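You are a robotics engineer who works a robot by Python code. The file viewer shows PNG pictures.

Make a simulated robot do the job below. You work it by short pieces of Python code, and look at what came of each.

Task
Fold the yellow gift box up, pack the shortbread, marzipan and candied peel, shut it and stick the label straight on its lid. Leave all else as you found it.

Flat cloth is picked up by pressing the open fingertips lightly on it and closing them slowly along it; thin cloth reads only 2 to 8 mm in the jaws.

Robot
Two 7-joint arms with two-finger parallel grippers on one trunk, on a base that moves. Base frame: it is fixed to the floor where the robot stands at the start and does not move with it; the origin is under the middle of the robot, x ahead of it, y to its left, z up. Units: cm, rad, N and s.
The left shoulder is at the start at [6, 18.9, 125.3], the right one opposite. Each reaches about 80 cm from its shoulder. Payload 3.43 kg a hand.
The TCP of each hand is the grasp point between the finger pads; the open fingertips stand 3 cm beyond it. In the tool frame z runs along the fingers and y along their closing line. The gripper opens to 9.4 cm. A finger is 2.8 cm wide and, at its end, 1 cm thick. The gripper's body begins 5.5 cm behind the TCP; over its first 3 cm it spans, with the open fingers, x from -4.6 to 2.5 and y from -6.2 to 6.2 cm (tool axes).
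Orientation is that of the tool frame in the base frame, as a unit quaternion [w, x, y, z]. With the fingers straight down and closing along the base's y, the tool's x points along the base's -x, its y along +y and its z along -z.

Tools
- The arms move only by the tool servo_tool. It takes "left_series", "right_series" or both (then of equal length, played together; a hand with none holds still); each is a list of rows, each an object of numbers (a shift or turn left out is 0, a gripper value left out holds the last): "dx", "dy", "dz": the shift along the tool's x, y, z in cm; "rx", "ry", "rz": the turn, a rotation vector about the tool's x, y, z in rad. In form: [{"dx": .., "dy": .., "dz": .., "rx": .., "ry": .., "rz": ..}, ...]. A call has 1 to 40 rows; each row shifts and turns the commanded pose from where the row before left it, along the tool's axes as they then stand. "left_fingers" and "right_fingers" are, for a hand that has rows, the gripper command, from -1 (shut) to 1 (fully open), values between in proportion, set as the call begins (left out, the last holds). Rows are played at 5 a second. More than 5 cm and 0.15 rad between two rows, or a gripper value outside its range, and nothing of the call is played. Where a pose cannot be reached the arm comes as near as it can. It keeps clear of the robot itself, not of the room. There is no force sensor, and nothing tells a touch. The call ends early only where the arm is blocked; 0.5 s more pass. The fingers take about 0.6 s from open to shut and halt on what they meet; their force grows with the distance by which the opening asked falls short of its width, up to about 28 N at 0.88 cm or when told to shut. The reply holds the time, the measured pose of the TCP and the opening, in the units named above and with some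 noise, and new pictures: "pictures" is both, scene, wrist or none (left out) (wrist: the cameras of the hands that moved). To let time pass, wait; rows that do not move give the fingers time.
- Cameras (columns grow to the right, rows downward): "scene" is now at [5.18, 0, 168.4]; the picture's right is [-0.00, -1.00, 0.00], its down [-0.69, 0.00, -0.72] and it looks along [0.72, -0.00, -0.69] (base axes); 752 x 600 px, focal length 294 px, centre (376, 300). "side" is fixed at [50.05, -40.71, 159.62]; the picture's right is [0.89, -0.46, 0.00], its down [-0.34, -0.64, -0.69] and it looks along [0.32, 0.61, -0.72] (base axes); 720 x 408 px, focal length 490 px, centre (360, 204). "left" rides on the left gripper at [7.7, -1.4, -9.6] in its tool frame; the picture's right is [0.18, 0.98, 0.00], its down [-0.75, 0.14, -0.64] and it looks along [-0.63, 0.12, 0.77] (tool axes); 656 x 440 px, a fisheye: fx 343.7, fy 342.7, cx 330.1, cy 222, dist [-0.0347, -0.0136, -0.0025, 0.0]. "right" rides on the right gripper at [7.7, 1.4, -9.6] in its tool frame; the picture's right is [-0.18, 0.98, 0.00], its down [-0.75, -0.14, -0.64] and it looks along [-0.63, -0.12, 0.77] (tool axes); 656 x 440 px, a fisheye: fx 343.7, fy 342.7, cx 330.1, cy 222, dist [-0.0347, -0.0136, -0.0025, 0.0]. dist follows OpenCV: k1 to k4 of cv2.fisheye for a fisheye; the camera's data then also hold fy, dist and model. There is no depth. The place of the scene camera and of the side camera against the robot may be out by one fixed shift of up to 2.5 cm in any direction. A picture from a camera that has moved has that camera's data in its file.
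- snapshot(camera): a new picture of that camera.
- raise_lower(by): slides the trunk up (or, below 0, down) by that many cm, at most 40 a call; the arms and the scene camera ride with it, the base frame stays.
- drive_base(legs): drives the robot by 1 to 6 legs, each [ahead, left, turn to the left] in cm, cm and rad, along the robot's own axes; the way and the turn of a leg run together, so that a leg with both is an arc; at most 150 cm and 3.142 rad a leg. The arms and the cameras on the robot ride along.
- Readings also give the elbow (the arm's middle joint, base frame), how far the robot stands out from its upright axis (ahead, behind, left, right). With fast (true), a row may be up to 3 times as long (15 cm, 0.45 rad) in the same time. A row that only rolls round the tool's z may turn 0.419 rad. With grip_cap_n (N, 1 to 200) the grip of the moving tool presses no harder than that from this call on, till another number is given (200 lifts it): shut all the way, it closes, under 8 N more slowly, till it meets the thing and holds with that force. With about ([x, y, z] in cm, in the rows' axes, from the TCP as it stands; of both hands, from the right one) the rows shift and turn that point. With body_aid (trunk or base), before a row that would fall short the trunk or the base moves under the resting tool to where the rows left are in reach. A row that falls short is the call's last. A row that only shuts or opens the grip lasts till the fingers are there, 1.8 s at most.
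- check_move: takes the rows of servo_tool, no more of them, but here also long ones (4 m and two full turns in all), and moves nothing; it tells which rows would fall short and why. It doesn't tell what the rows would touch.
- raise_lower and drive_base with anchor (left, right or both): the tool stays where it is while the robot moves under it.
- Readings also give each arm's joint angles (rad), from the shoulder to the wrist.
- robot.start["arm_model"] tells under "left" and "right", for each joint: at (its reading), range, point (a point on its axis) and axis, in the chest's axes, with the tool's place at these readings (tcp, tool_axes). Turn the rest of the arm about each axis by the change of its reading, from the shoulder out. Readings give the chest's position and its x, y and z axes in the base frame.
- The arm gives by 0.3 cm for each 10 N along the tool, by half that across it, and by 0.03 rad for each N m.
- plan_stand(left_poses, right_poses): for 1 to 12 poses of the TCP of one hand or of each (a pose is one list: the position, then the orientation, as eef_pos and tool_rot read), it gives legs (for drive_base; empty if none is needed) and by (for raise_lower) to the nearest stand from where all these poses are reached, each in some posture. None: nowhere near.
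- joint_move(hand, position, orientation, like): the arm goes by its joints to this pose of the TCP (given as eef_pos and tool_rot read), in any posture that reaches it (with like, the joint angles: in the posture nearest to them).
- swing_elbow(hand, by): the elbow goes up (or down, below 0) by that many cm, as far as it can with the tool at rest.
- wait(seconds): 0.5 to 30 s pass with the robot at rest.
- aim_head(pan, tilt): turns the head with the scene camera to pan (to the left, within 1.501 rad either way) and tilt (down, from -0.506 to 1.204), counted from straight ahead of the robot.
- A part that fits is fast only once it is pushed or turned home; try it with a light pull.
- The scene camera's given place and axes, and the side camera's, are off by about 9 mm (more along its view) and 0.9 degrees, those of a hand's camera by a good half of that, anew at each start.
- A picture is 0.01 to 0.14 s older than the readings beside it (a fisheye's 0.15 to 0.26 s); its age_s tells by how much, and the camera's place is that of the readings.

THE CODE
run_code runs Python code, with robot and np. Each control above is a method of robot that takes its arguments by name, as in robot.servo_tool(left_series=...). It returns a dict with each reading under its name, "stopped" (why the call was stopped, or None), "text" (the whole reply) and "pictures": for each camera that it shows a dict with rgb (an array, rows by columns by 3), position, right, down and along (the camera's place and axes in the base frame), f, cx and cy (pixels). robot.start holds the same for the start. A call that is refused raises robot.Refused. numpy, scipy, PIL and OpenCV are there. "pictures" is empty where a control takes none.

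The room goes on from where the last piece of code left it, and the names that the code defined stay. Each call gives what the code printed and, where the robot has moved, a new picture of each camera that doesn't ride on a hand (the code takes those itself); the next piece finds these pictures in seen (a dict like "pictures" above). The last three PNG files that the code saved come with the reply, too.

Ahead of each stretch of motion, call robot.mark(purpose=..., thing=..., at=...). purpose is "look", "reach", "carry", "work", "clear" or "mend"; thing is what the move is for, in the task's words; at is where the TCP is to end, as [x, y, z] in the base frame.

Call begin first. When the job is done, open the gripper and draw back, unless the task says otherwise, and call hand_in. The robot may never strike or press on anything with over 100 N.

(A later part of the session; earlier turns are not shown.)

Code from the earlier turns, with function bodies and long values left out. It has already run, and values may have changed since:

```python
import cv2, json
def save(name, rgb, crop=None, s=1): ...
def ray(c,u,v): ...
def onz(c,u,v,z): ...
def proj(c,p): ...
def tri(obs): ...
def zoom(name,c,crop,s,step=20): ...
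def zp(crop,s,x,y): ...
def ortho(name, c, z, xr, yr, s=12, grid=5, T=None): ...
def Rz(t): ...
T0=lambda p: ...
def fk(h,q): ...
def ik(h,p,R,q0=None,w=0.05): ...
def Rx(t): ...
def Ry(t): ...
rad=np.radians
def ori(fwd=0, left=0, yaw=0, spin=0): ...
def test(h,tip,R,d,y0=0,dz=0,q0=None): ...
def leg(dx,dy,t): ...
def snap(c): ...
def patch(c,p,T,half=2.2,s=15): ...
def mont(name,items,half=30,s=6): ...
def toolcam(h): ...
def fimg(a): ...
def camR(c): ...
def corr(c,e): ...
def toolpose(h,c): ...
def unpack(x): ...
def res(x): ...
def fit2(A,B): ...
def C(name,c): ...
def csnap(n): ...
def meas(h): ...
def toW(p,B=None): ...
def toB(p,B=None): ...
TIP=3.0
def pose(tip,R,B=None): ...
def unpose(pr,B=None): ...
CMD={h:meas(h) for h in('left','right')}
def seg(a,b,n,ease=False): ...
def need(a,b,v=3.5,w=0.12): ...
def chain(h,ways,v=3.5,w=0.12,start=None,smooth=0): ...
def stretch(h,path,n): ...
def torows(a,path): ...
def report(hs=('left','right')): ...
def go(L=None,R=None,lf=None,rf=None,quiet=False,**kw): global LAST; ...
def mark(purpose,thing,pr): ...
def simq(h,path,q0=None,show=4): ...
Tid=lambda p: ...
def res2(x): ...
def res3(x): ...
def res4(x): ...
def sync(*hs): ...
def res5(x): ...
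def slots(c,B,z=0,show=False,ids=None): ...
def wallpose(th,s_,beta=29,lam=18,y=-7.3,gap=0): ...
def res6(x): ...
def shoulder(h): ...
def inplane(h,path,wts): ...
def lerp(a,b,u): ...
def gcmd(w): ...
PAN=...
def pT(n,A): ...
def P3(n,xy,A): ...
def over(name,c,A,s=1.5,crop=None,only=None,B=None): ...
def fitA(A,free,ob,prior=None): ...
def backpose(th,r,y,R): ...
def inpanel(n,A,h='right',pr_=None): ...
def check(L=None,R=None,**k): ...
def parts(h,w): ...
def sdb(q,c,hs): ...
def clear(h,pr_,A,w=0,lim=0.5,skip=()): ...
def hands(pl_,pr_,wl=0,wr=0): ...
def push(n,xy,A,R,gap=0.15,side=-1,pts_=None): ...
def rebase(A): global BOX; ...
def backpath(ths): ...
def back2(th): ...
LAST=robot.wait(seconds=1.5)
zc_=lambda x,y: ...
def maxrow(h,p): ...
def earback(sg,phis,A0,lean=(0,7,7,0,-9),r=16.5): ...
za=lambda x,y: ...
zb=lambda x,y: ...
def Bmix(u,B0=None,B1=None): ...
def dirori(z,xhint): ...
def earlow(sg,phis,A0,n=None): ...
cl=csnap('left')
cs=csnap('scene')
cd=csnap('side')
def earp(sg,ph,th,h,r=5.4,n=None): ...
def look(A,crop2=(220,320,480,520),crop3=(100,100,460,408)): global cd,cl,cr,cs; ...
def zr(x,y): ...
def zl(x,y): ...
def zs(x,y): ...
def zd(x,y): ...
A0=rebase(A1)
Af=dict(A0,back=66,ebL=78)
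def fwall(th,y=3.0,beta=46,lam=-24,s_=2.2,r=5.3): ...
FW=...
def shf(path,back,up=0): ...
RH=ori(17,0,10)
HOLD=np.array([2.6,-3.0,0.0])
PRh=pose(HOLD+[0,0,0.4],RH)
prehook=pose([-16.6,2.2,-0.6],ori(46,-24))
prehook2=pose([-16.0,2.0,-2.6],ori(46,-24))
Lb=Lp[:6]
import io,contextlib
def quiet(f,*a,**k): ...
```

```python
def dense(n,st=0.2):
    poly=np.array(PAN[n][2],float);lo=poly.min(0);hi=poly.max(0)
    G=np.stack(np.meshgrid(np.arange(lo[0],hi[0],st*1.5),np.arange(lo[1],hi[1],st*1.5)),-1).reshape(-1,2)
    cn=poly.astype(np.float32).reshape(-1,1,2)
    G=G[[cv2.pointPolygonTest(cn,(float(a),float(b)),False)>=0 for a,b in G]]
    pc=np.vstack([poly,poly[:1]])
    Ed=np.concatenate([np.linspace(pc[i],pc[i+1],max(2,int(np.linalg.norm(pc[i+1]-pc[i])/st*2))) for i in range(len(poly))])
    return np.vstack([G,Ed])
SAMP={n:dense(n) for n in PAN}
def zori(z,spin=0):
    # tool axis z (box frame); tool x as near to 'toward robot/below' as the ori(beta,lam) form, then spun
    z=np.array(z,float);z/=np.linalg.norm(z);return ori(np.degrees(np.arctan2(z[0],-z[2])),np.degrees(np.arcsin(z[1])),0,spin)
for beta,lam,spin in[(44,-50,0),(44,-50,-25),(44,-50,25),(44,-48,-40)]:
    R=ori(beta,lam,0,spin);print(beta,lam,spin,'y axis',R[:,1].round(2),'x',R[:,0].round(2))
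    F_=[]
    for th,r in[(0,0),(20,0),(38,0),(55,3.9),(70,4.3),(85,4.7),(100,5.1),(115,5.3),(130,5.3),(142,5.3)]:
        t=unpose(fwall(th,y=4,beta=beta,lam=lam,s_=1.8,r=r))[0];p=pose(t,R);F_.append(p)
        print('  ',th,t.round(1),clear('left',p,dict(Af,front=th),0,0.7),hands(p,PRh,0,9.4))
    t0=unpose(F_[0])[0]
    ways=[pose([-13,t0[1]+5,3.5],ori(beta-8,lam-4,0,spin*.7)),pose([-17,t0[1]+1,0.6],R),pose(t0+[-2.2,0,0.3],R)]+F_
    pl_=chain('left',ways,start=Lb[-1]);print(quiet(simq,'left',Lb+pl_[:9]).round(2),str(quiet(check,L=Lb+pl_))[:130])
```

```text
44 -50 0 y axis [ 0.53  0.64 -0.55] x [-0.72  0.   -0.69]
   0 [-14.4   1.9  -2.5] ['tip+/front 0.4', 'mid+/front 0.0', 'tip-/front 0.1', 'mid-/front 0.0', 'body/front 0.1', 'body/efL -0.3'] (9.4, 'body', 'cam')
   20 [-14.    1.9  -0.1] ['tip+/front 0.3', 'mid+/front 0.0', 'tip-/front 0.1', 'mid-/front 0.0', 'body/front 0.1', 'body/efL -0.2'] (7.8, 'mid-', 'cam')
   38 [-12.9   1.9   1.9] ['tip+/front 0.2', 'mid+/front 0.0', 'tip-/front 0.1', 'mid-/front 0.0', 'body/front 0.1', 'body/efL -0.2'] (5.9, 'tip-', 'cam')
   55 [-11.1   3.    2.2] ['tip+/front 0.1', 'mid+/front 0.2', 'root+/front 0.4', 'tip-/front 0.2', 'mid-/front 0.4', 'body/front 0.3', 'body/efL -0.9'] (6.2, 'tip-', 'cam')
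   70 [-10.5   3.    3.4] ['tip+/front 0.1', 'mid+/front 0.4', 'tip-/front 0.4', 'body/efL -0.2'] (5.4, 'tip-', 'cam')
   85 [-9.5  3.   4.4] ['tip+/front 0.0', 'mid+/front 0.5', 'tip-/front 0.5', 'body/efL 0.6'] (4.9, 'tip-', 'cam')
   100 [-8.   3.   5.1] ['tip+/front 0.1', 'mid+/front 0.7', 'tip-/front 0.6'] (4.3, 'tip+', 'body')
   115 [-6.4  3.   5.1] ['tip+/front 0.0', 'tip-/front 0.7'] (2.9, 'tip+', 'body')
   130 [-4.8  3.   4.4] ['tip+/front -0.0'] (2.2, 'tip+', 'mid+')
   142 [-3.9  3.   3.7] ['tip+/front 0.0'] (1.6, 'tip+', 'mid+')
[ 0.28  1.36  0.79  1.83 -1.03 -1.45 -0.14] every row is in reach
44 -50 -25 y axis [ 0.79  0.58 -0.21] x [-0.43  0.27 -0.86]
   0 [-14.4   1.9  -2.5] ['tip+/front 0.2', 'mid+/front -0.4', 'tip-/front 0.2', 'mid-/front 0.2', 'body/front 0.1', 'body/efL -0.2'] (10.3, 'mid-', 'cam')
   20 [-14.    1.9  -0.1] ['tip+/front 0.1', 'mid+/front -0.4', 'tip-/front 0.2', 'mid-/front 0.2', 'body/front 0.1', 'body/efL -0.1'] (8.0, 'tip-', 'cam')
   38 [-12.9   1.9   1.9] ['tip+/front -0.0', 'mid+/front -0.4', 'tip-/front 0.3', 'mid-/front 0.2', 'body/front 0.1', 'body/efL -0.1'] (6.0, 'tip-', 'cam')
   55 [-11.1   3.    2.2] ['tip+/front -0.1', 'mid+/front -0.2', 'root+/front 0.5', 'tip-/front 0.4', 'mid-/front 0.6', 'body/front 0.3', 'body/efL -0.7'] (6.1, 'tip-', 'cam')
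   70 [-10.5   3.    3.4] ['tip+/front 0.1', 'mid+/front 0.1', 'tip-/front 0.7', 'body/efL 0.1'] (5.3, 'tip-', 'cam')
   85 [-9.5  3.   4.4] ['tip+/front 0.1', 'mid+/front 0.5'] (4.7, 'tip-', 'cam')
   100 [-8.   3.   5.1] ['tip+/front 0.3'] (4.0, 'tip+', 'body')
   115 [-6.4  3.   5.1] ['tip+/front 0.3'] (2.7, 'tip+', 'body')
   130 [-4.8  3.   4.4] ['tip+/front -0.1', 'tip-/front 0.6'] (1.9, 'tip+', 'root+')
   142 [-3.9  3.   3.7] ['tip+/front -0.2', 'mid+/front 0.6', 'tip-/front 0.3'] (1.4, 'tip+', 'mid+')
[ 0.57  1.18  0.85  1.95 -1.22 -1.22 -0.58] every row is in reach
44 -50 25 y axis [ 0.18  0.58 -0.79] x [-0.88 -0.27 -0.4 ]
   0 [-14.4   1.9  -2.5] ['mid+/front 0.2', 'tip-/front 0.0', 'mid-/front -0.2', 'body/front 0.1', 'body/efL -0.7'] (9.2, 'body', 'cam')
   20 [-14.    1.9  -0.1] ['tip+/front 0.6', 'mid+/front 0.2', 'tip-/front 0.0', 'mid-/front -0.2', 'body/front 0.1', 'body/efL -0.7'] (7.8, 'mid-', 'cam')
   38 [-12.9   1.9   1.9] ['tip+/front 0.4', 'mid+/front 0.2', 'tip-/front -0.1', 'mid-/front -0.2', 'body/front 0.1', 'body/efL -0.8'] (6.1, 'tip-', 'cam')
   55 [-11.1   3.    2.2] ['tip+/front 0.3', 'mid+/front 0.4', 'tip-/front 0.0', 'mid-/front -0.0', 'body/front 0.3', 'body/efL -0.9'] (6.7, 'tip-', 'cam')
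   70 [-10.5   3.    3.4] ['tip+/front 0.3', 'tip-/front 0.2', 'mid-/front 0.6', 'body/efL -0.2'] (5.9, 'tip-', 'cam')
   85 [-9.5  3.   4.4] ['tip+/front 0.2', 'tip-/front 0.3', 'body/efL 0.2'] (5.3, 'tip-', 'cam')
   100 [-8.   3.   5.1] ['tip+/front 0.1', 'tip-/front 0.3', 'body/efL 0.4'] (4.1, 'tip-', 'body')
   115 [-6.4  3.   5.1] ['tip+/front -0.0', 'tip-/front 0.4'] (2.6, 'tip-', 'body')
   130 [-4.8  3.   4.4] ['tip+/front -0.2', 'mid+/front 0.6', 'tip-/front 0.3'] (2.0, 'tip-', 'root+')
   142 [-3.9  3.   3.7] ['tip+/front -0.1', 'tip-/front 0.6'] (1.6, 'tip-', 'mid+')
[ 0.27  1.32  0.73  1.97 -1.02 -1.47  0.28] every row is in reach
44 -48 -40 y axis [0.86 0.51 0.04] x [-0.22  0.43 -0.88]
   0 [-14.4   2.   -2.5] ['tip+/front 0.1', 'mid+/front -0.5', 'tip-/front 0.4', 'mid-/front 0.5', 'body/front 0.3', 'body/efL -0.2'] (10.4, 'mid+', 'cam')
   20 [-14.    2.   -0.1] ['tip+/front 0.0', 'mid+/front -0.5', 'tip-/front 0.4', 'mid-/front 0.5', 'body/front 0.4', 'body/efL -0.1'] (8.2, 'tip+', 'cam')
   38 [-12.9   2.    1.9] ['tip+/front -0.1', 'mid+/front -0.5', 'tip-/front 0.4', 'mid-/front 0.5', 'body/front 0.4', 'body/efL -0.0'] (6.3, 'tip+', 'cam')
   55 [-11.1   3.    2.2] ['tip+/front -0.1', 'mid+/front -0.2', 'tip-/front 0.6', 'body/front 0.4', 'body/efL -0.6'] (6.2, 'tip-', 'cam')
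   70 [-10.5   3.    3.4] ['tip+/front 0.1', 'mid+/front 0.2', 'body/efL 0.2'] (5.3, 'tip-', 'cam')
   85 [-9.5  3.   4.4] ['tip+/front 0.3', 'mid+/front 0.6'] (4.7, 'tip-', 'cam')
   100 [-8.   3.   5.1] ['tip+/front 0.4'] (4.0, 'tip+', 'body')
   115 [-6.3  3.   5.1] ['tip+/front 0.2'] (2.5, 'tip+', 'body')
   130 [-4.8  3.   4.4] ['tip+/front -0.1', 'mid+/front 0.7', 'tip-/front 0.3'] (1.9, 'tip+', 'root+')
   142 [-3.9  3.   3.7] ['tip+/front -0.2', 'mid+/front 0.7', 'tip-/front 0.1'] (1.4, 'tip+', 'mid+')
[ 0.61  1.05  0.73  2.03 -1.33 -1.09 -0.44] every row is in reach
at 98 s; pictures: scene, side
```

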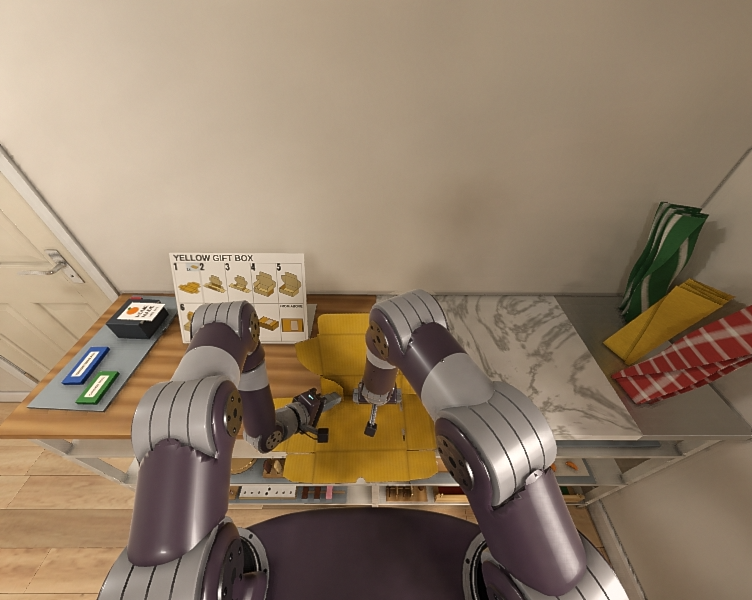

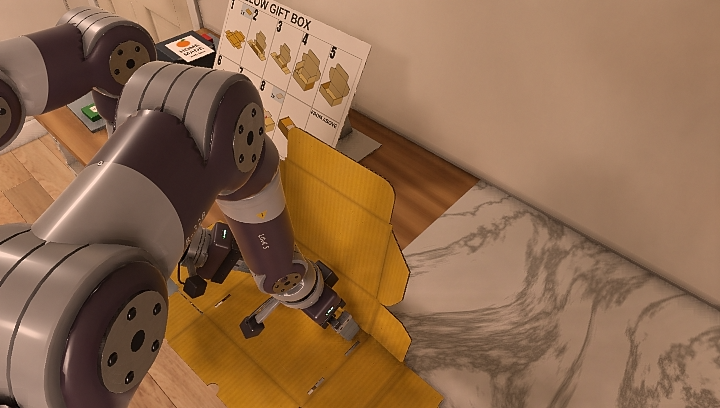

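```python
_parts0=parts
def parts(h,w):
    o=_parts0(h,w)
    o['body']=(np.array([0,0,-7]),np.array([2.55,max(5.4,w/2+1.5),1.5]));o['house']=(np.array([0,0,-9.7]),np.array([2.7,5.2,1.3]))
    o['blk']=(np.array([-3.5,0,-7.65]),np.array([1.1,2.3,1.9]));o['wrist']=(np.array([0,0,-17.5]),np.array([3.9,3.9,6.5]))
    return o
FING=('tip+','tip-','mid+','mid-')
def fdist(h,t,R,n,A,w=0,which=FING):
    q=(P3(n,SAMP[n],A)-(t-TIP*R[:,2]))@R;P_=parts(h,w)
    return min(sdb(q,*P_[k]).min() for k in which)
def touch(h,t,R,n,A,dirv,w=0,gap=0.12,which=FING,back=2.5):
    dirv=np.array(dirv,float);dirv/=np.linalg.norm(dirv);t=np.array(t,float)-back*dirv
    for i in range(80):
        d=fdist(h,t,R,n,A,w,which)-gap
        if d<0.01: break
        t=t+dirv*d
    return t
def fw2(th,R,y=2.6,s_=1.7,r=5.3):
    A=dict(Af,front=th);Rp,tp=pT('front',A);z=R[:,2];beta=np.degrees(np.arctan2(z[0],-z[2]))
    if th<90-beta:
        b=rad(beta);n=np.array([np.cos(b),0,np.sin(b)]);t=P3('front',(-14.65,0),A)+s_*np.array([np.sin(b),0,-np.cos(b)]);t[1]=y
    else: n=Rp[:,2];t=P3('front',(-7.6-r,y),A)
    return pose(touch('left',t,R,'front',A,n,back=4),R)
for beta,lam,spin in[(46,-44,-40),(46,-40,-40),(46,-40,-55),(48,-44,-40),(46,-36,-45),(46,-47,-30)]:
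    R=ori(beta,lam,0,spin);F_=[];bad=[]
    for th,r in[(0,0),(20,0),(38,0),(55,5.2),(70,5.0),(85,5.1),(100,5.2),(115,5.3),(130,5.3),(142,5.3)]:
        p=fw2(th,R,r=r);F_.append(p);bad+=[(th,c) for c in clear('left',p,dict(Af,front=th),0,0.8) if c[:3] not in('tip','mid')]
    t0=unpose(F_[0])[0]
    ways=[pose([-13,t0[1]+5,3.5],ori(beta-8,lam-4,0,spin*.7)),pose([-16.6,t0[1]+1.5,0.6],R),pose(t0+[-1.8,0.5,0.3],R)]+F_
    pl_=chain('left',ways,start=Lb[-1]);print(beta,lam,spin,t0.round(1),bad,[clear('left',p,dict(Af,front=0),0,.5) for p in ways[:3]],quiet(simq,'left',Lb+pl_[:9]).round(2),str(quiet(check,L=Lb+pl_))[:120])
```

```text
46 -44 -40 [-15.    2.6  -3. ] [] [[], [], []] [ 0.63  1.02  0.78  2.05 -1.24 -1.11 -0.54] left hand would fall short: row 23, 24, 25 (row 23: the arm would meet the robot's body; short by 2.1 cm and 0.0 rad; an
46 -40 -40 [-15.    2.6  -3. ] [] [[], [], []] [ 0.58  0.98  0.83  2.08 -1.12 -1.15 -0.6 ] left hand would fall short: row 15, 16, 17, 18 (row 15: the arm would meet the robot's body; short by 1.0 cm and 0.087 r
46 -40 -55 [-14.9   2.6  -2.9] [] [[], [], []] [ 0.57  0.96  0.81  2.08 -1.11 -1.14 -0.63] left hand would fall short: row 16, 17, 18, 19, 20, 21 (row 16: the arm would meet the robot's body; short by 1.0 cm and
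48 -44 -40 [-14.9   2.6  -3. ] [] [[], [], []] [ 0.65  1.03  0.79  2.04 -1.25 -1.12 -0.59] left hand would fall short: row 23, 24, 25 (row 23: the arm would meet the robot's body; short by 2.1 cm and 0.0 rad; an
46 -36 -45 [-15.    2.6  -3. ] [] [[], [], []] [ 0.52  0.95  0.88  2.1  -1.   -1.22 -0.7 ] left hand would fall short: row 14, 15, 16, 17, 18, 19 (row 14: the arm would meet the robot's body; short by 1.3 cm and
46 -47 -30 [-14.9   2.6  -2.9] [(0, 'body/efL 0.7'), (20, 'body/efL 0.7'), (38, 'body/efL 0.7')] [[], [], []] [ 0.65  1.1   0.81  2.   -1.26 -1.14 -0.56] left hand would fall short: row 22, 23 (row 22: the arm would meet the robot's body; short by 1.0 cm and 0.0 rad; anothe
at 98 s; pictures: scene, side
```

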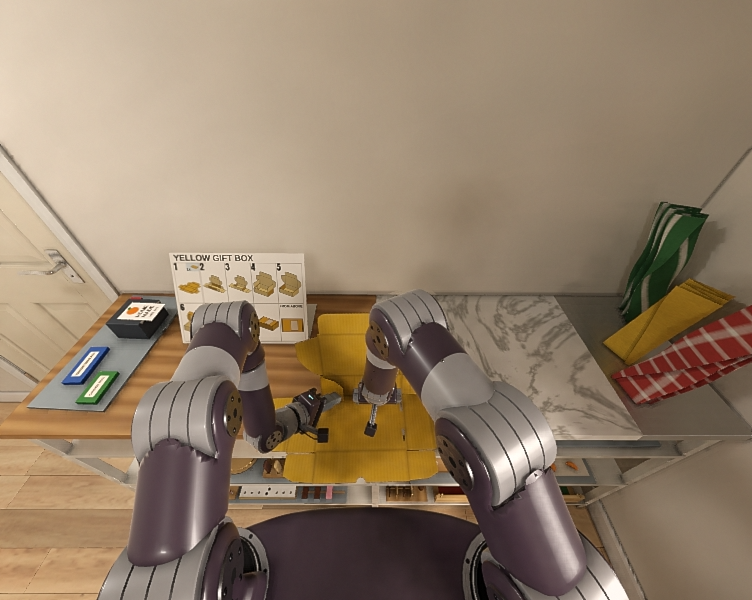

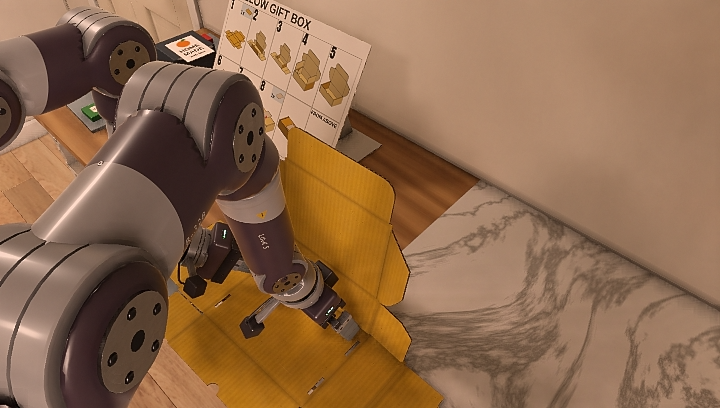

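```python
RH=ori(17,-0.4,10);HOLD=np.array([2.6,-5.0,0.0]);PRh=pose(HOLD+[0,0,0.4],RH)
RF=ori(46,-40,0,-30)
def frontpath():
    F_=[];bad=[]
    for th,r in[(0,0),(13,0),(26,0),(39,0),(55,5.3),(70,5.2),(85,5.3),(100,5.4),(115,5.4),(130,5.4),(141,5.4)]:
        p=fw2(th,RF,r=r,s_=1.9,y=2.4);F_.append(p);bad+=[(th,c) for c in clear('left',p,dict(Af,front=th),0,0.8) if c[:3] not in('tip','mid')]
    print(bad,[unpose(p)[0].round(1).tolist() for p in F_],[hands(p,PRh,0,9.4) for p in F_[-4:]])
    return F_
F_=frontpath();t0=unpose(F_[0])[0]
Lb=chain('left',[earp(1,135,71,2.2,5.5)[0]+(1,),earp(1,116,72,2.5,5.8)[0]+(1,),earp(1,97,72,2.8,6.3)[0]+(1,),pose([0.2,13.6,4.2],ori(6,-52,24))+(1,),pose([-5,13,4.4],ori(27,-46,10,-10))],v=2.6,w=.125,smooth=1)
ways=[pose([-13,t0[1]+5,3.2],ori(40,-42,0,-24)),pose([-16.8,t0[1]+1.5,0.4],RF),pose(t0+[-1.8,0.5,0.3],RF)]+F_
pl_=chain('left',shf([Lb[-1]]+ways,0,9),start=Lb[-1]);c_=str(quiet(check,L=Lb+pl_));print(c_[:150])
Rp=[CMD['right']]*4+chain('right',[pose([5.6,-4.3,1.0],ori(20,0,-1))+(2,),pose(HOLD+[0,0,1.2],RH)],v=1.5,w=.08)
print(len(Lb),len(Rp),maxrow('left',Lb),maxrow('right',Rp));simq('right',Rp)
if 'every' in c_:
    mark('clear','back left ear of the yellow gift box',Lb[-1])
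    go(Lb,Rp)
    LAST=robot.raise_lower(by=9,anchor='both');print(LAST['stopped']);report()
    sync('left','right')
    look(dict(A0,back=66,ebL=78))
```

```text
[] [[-14.8, 2.4, -3.0], [-14.6, 2.4, -1.4], [-14.1, 2.4, 0.1], [-13.2, 2.4, 1.4], [-12.2, 2.4, 3.1], [-10.8, 2.4, 4.2], [-9.3, 2.4, 5.0], [-7.7, 2.4, 5.3], [-6.0, 2.4, 5.1], [-4.9, 2.4, 4.6], [-4.1, 2.4, 4.1]] [(4.1, 'tip+', 'body'), (3.1, 'tip+', 'body'), (2.3, 'tip+', 'root+'), (2.1, 'tip+', 'root+')]
every row is in reach
9 9 (np.float64(2.36), np.float64(0.122)) (np.float64(1.0), np.float64(0.066))
3 [-0.49  0.9   0.4   1.68  0.82 -0.22 -0.34] 0.0 0.0 dq 0.00 wrist [ 38.  -2. -15.]
7 [-0.47  0.77  0.52  1.71  0.59 -0.19 -0.27] 0.0 0.0 dq 0.11 wrist [ 37.  -3. -14.]
8 [-0.46  0.72  0.59  1.7   0.48 -0.17 -0.23] 0.0 0.0 dq 0.11 wrist [ 36.  -4. -14.]
left tip [-5.09 12.76  4.48] err [-0.09 -0.24  0.08] rot [-0.   0.1 -0. ] open 0.0 q [ 0.56  0.98  0.46  2.14 -1.19 -1.    0.25]
right tip [ 2.41 -4.96  1.24] err [-0.19  0.04  0.04] rot [ 0.1 -0.   0.1] open 9.41 q [-0.47  0.71  0.6   1.71  0.46 -0.18 -0.21]
None
left tip [-5.   12.81  4.39] err [ 0.   -0.19 -0.01] rot [0.1 0.2 0. ] open 0.0 q [ 0.56  1.12  0.37  2.14 -1.17 -1.02  0.2 ]
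right tip [ 2.53 -4.89  1.29] err [-0.07  0.11  0.09] rot [ 0.1 -0.   0.1] open 9.41 q [-0.47  0.79  0.6   1.67  0.39 -0.21 -0.13]
at 103 s; pictures: scene, side, o1.png, o2.png, o3.png
```

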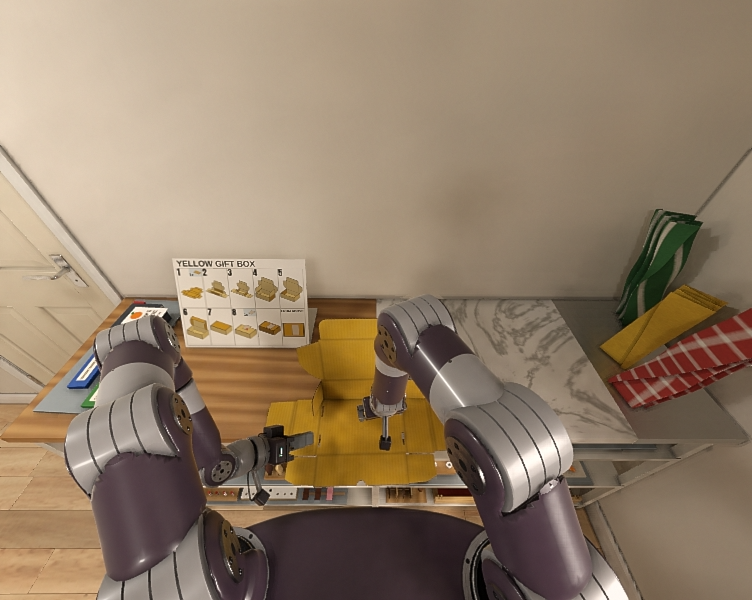

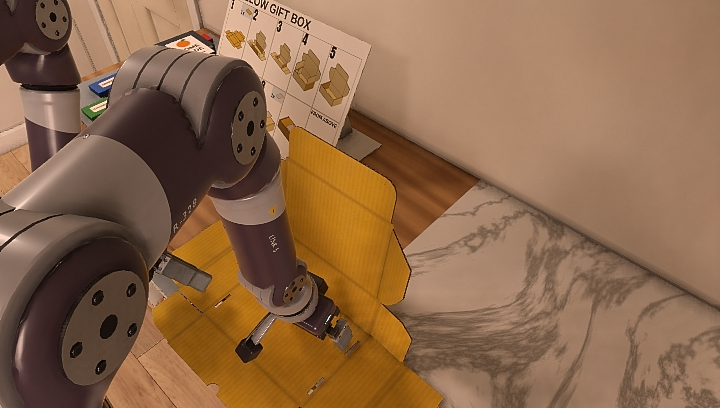

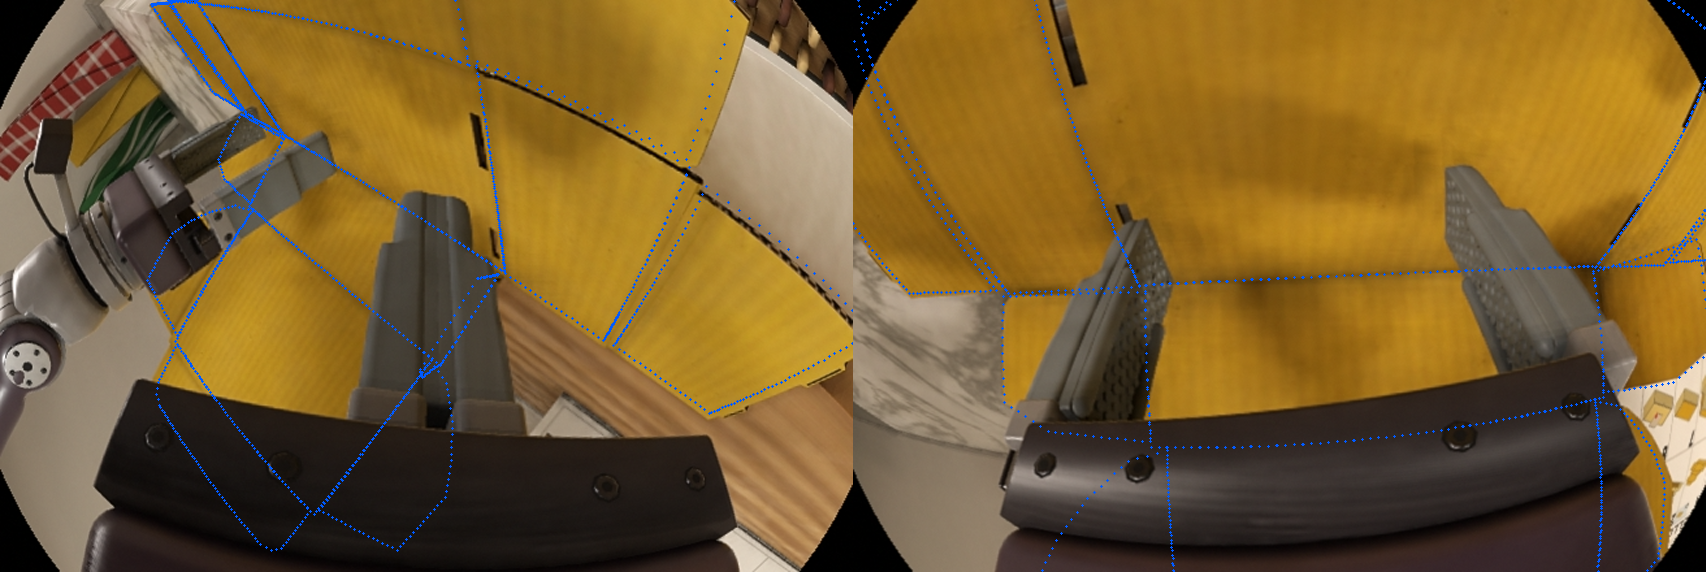

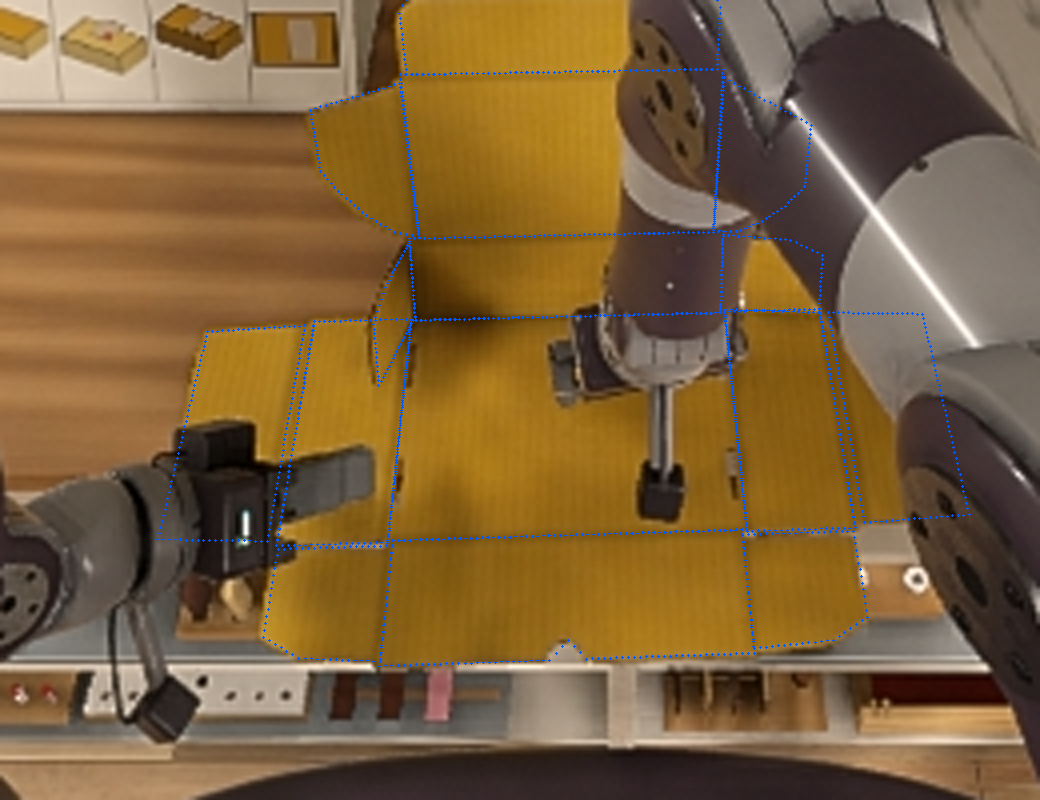

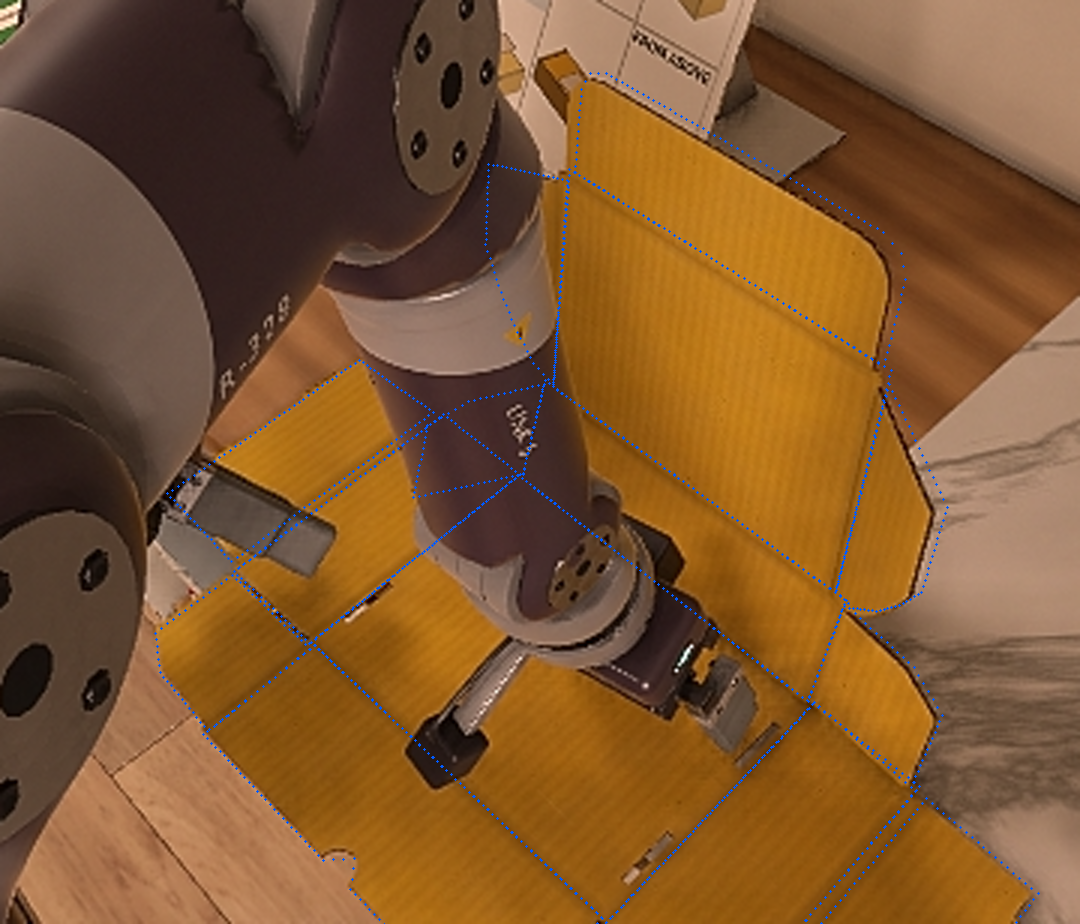

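```python
A0=dict(A0,back=68,ebL=77);Af=dict(A0)
Rp=chain('right',[pose(HOLD+[0,0,0.45],RH)+(2,),pose(HOLD+[0.1,0,-0.3],RH)+(3,)])
Lp=chain('left',[ways[0],ways[1]+(2,),ways[2]+(2,)],v=3,w=.12,smooth=0)
Lq=chain('left',[F_[0]+(2,)]+[p+(2,) for p in F_[1:4]],start=Lp[-1],smooth=1)
print(len(Lp),maxrow('left',Lp+Lq),[clear('left',p,dict(A0,front=0),0,.6) for p in Lp]);print(str(quiet(check,L=Lp+Lq))[:100])
mark('reach','front wall of the yellow gift box',Lp[-1])
go(Lp,Rp)
mark('work','front wall of the yellow gift box',Lq[-1])
go(Lq)
look(dict(A0,front=39))
```

```text
9 (np.float64(3.06), np.float64(0.103)) [[], [], [], [], [], [], [], [], []]
every row is in reach
left tip [-16.6    2.91  -2.83] err [-0.02  0.01 -0.11] rot [-0.2 -0.2  0.1] open 0.0 q [ 0.1   1.51  0.83  1.8  -0.75 -1.72 -0.72]
right tip [ 2.56 -5.05  0.35] err [-0.14 -0.05  0.65] rot [ 0.4 -0.2  0.2] open 9.36 q [-0.46  0.82  0.61  1.63  0.34 -0.22 -0.1 ]
left tip [-13.58   2.44   1.35] err [-0.37  0.04 -0.06] rot [-0.1  0.1  0. ] open 0.0 q [ 0.01  1.32  0.81  1.96 -0.69 -1.72 -0.62]
right tip [ 2.64 -4.93  0.21] err [-0.06  0.07  0.51] rot [ 0.3 -0.3 -0.1] open 9.37 q [-0.46  0.82  0.61  1.62  0.35 -0.22 -0.1 ]
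at 108 s; pictures: scene, side, o1.png, o2.png, o3.png
```

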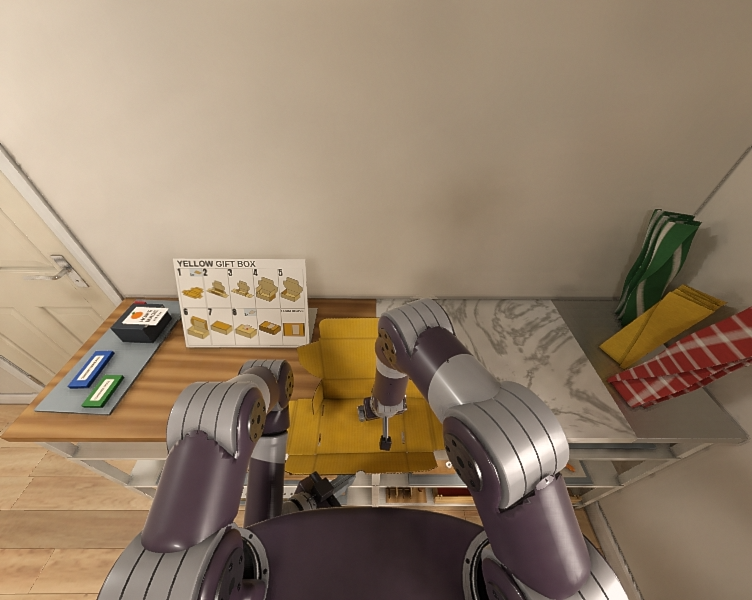

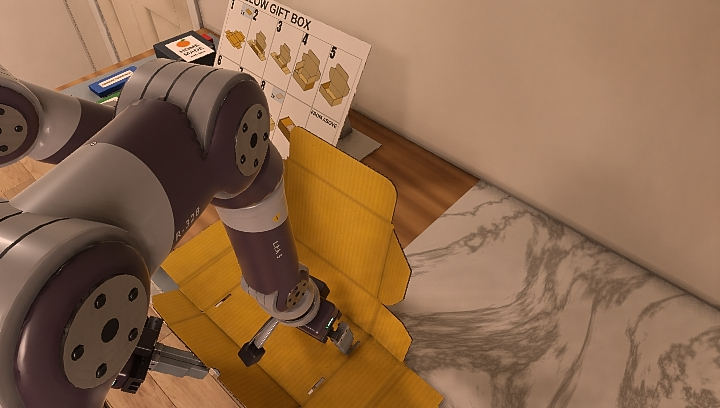

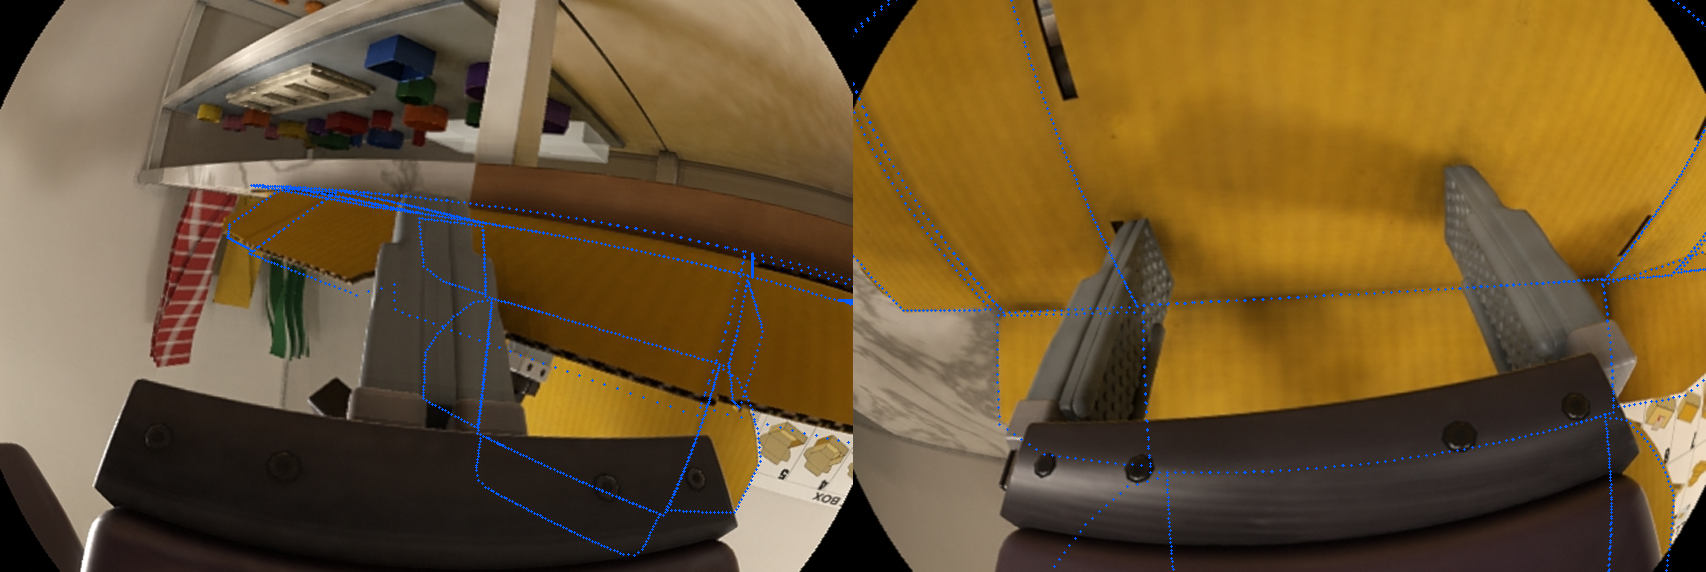

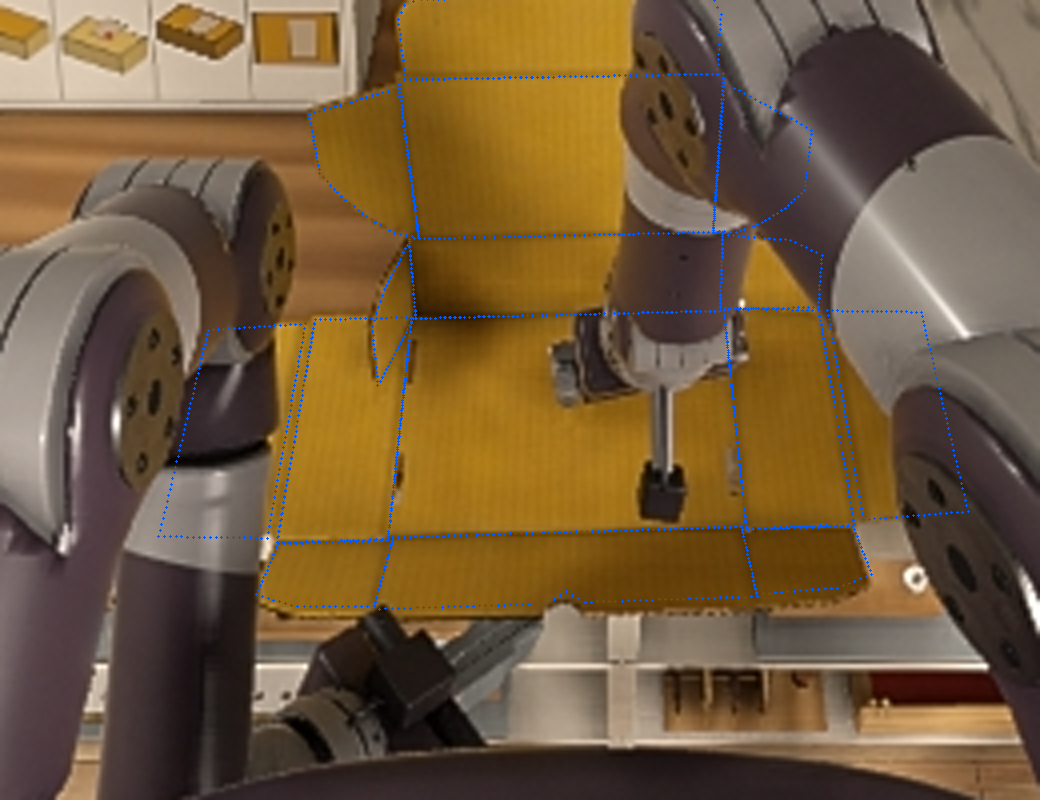

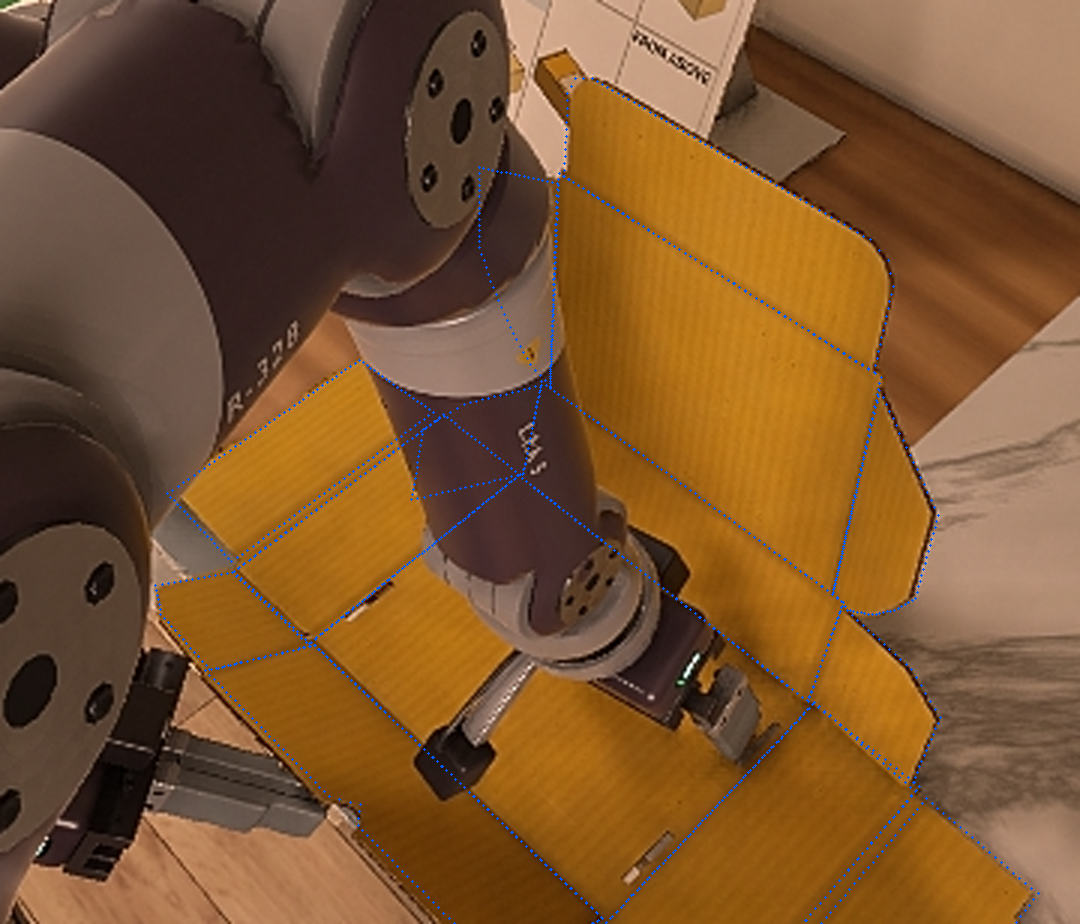

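```python
Rp=chain('right',[pose(HOLD+[0.1,0,-0.45],RH)+(2,)])
Lq=chain('left',[p+(2,) for p in F_[4:]],smooth=1)
print(len(Lq),maxrow('left',Lq))
mark('work','front wall of the yellow gift box',Lq[-1])
go(Lq,Rp)
look(dict(A0,front=141))
```

```text
14 (np.float64(1.01), np.float64(0.0))
STOPPED stopped in row 2 (left hand): the arm was blocked; the commanded pose is now the measured one
clock: 109.6
left_eef_pos: [42.81, -1.94, 91.53]
left_tool_rot: [0.467, 0.198, 0.852, -0.127]
left_opening: 0.0
left_joint angles: [0.007, 1.321, 0.784, 1.993, -0.689, -1.73, -0.625]
left_elbow: [46.15, 12.92, 120.72]
right_eef_pos: [62.01, -4.61, 91.64]
right_tool_rot: [0.145, -0.264, 0.953, 0.043]
right_opening: 9.37
right_joint angles: [-0.457, 0.808, 0.614, 1.628, 0.339, -0.218, -0.089]
right_elbow: [52.86, -12.49, 137.97]
left joints allow a turn about the tool's z of: [1.92, -3.665]
right joints allow a turn about the tool's z of: [5.585, -2.967]
trunk travel left (down, up): [-85.3, 13.7]
robot x, y, heading: [21.31, -15.99, 0.335]
stands out: [45.5, 26.2, 25.5, 27.6]
chest position: [21.39, -15.99, 128.0]
chest axes: [[0.9442, 0.3294, -0.0012], [-0.3294, 0.9442, -0.0005], [0.0009, 0.0009, 1.0]]
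head pan, tilt: [-0.002, 0.764]
stopped in row 2 (left hand): the arm was blocked; the commanded pose is now the measured one
left tip [-13.32   2.36   1.58] err [-9.26 -0.04 -2.48] rot [-0.2  0.2 -0. ] open 0.0 q [ 0.01  1.32  0.78  1.99 -0.69 -1.73 -0.62]
right tip [ 2.83 -4.97  0.51] err [0.13 0.03 0.96] rot [ 0.6 -0.4 -0.2] open 9.37 q [-0.46  0.81  0.61  1.63  0.34 -0.22 -0.09]
at 110 s; pictures: scene, side, o1.png, o2.png, o3.png
```

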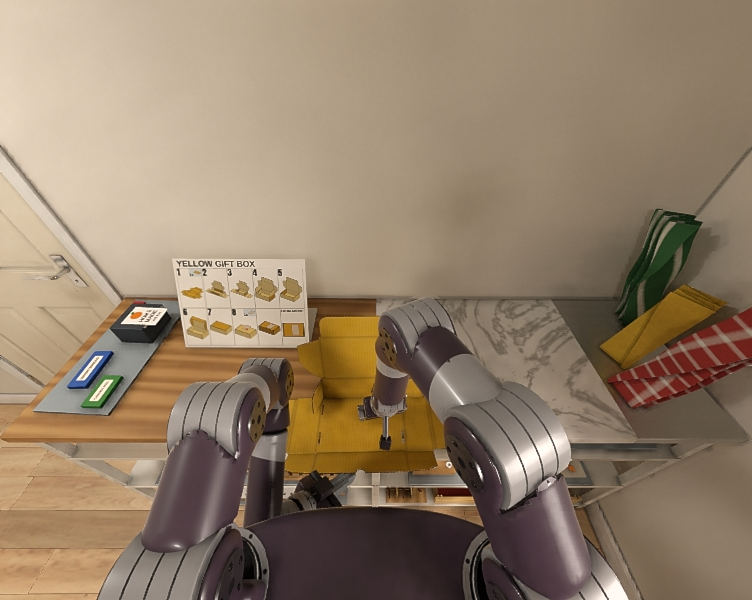

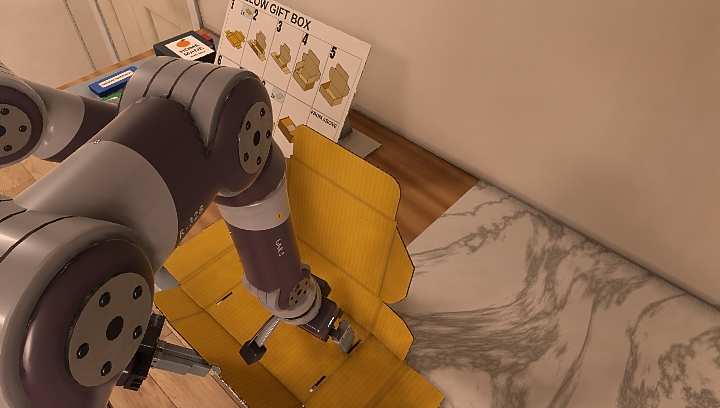

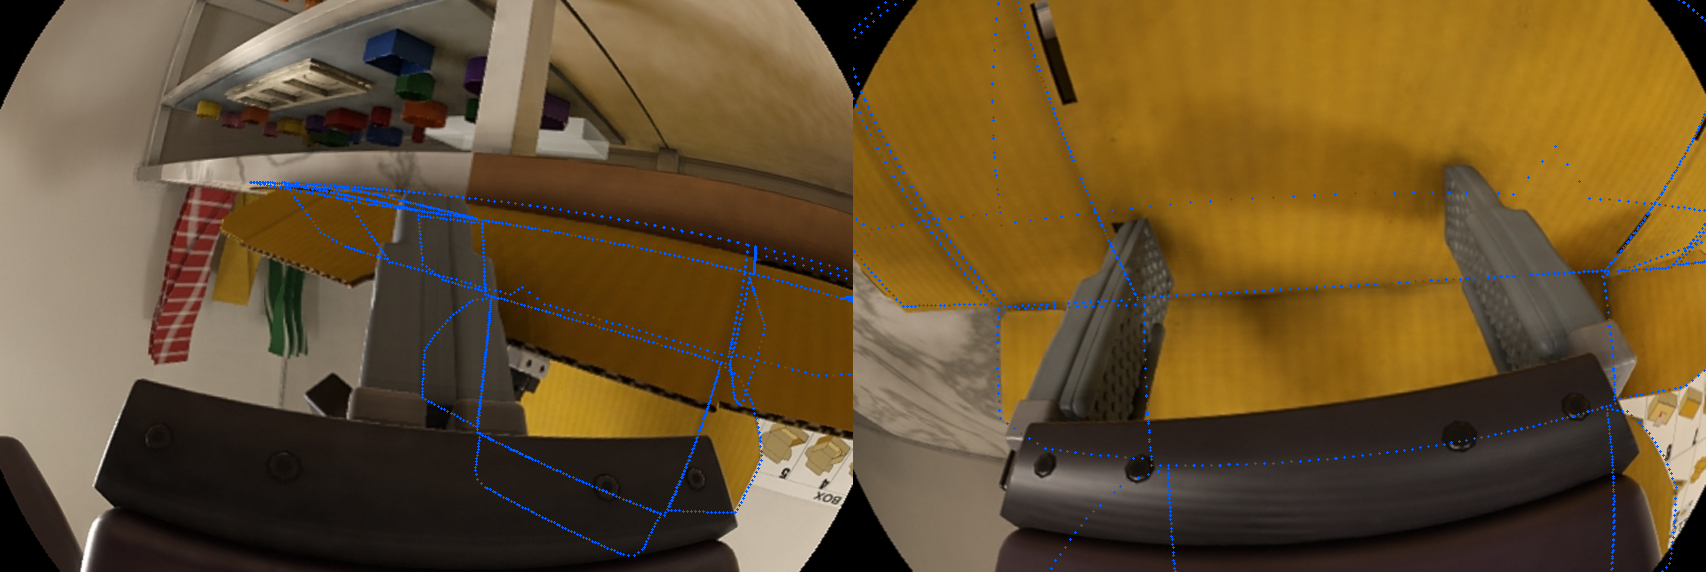

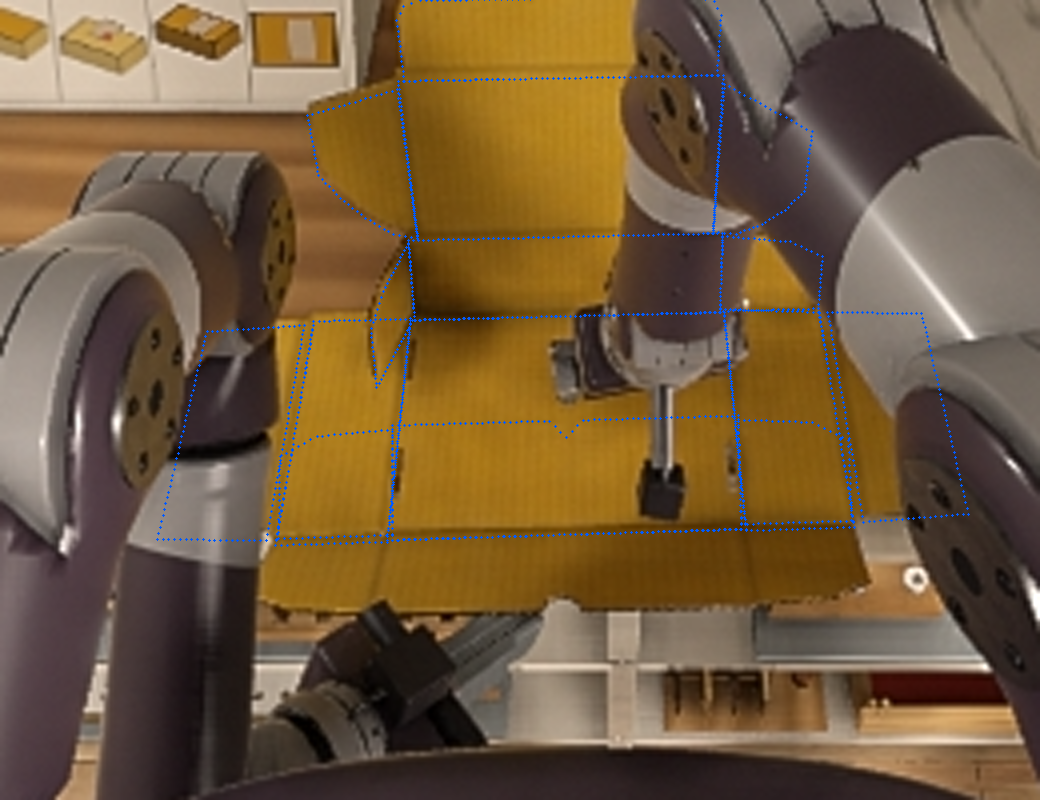

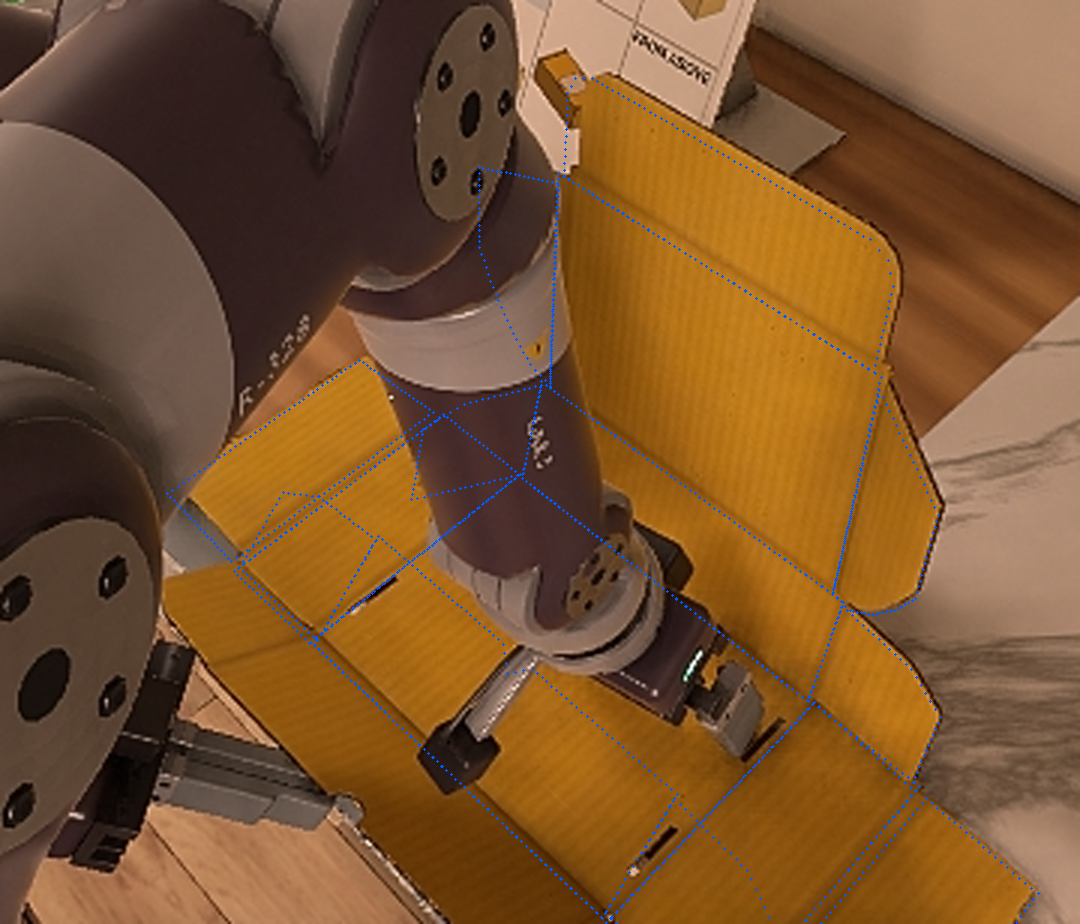

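```python
zoom('z1.png',cl,(100,100,656,360),2.8)
zoom('z2.png',cd,(130,280,300,408),8)
zoom('z3.png',cs,(270,420,460,510),7.5)
print(cs['position'],cl.get('age_s'))
t,R=unpose(meas('left'));print(t,R.round(2))
```

```text
[ 25.64897217 -15.12308407 169.45080089] 0.214
[-13.31971801   2.36335692   1.58069722] [[-0.37  0.75  0.55]
 [ 0.38  0.66 -0.64]
 [-0.85 -0.03 -0.53]]
at 110 s; pictures: z1.png, z2.png, z3.png
```

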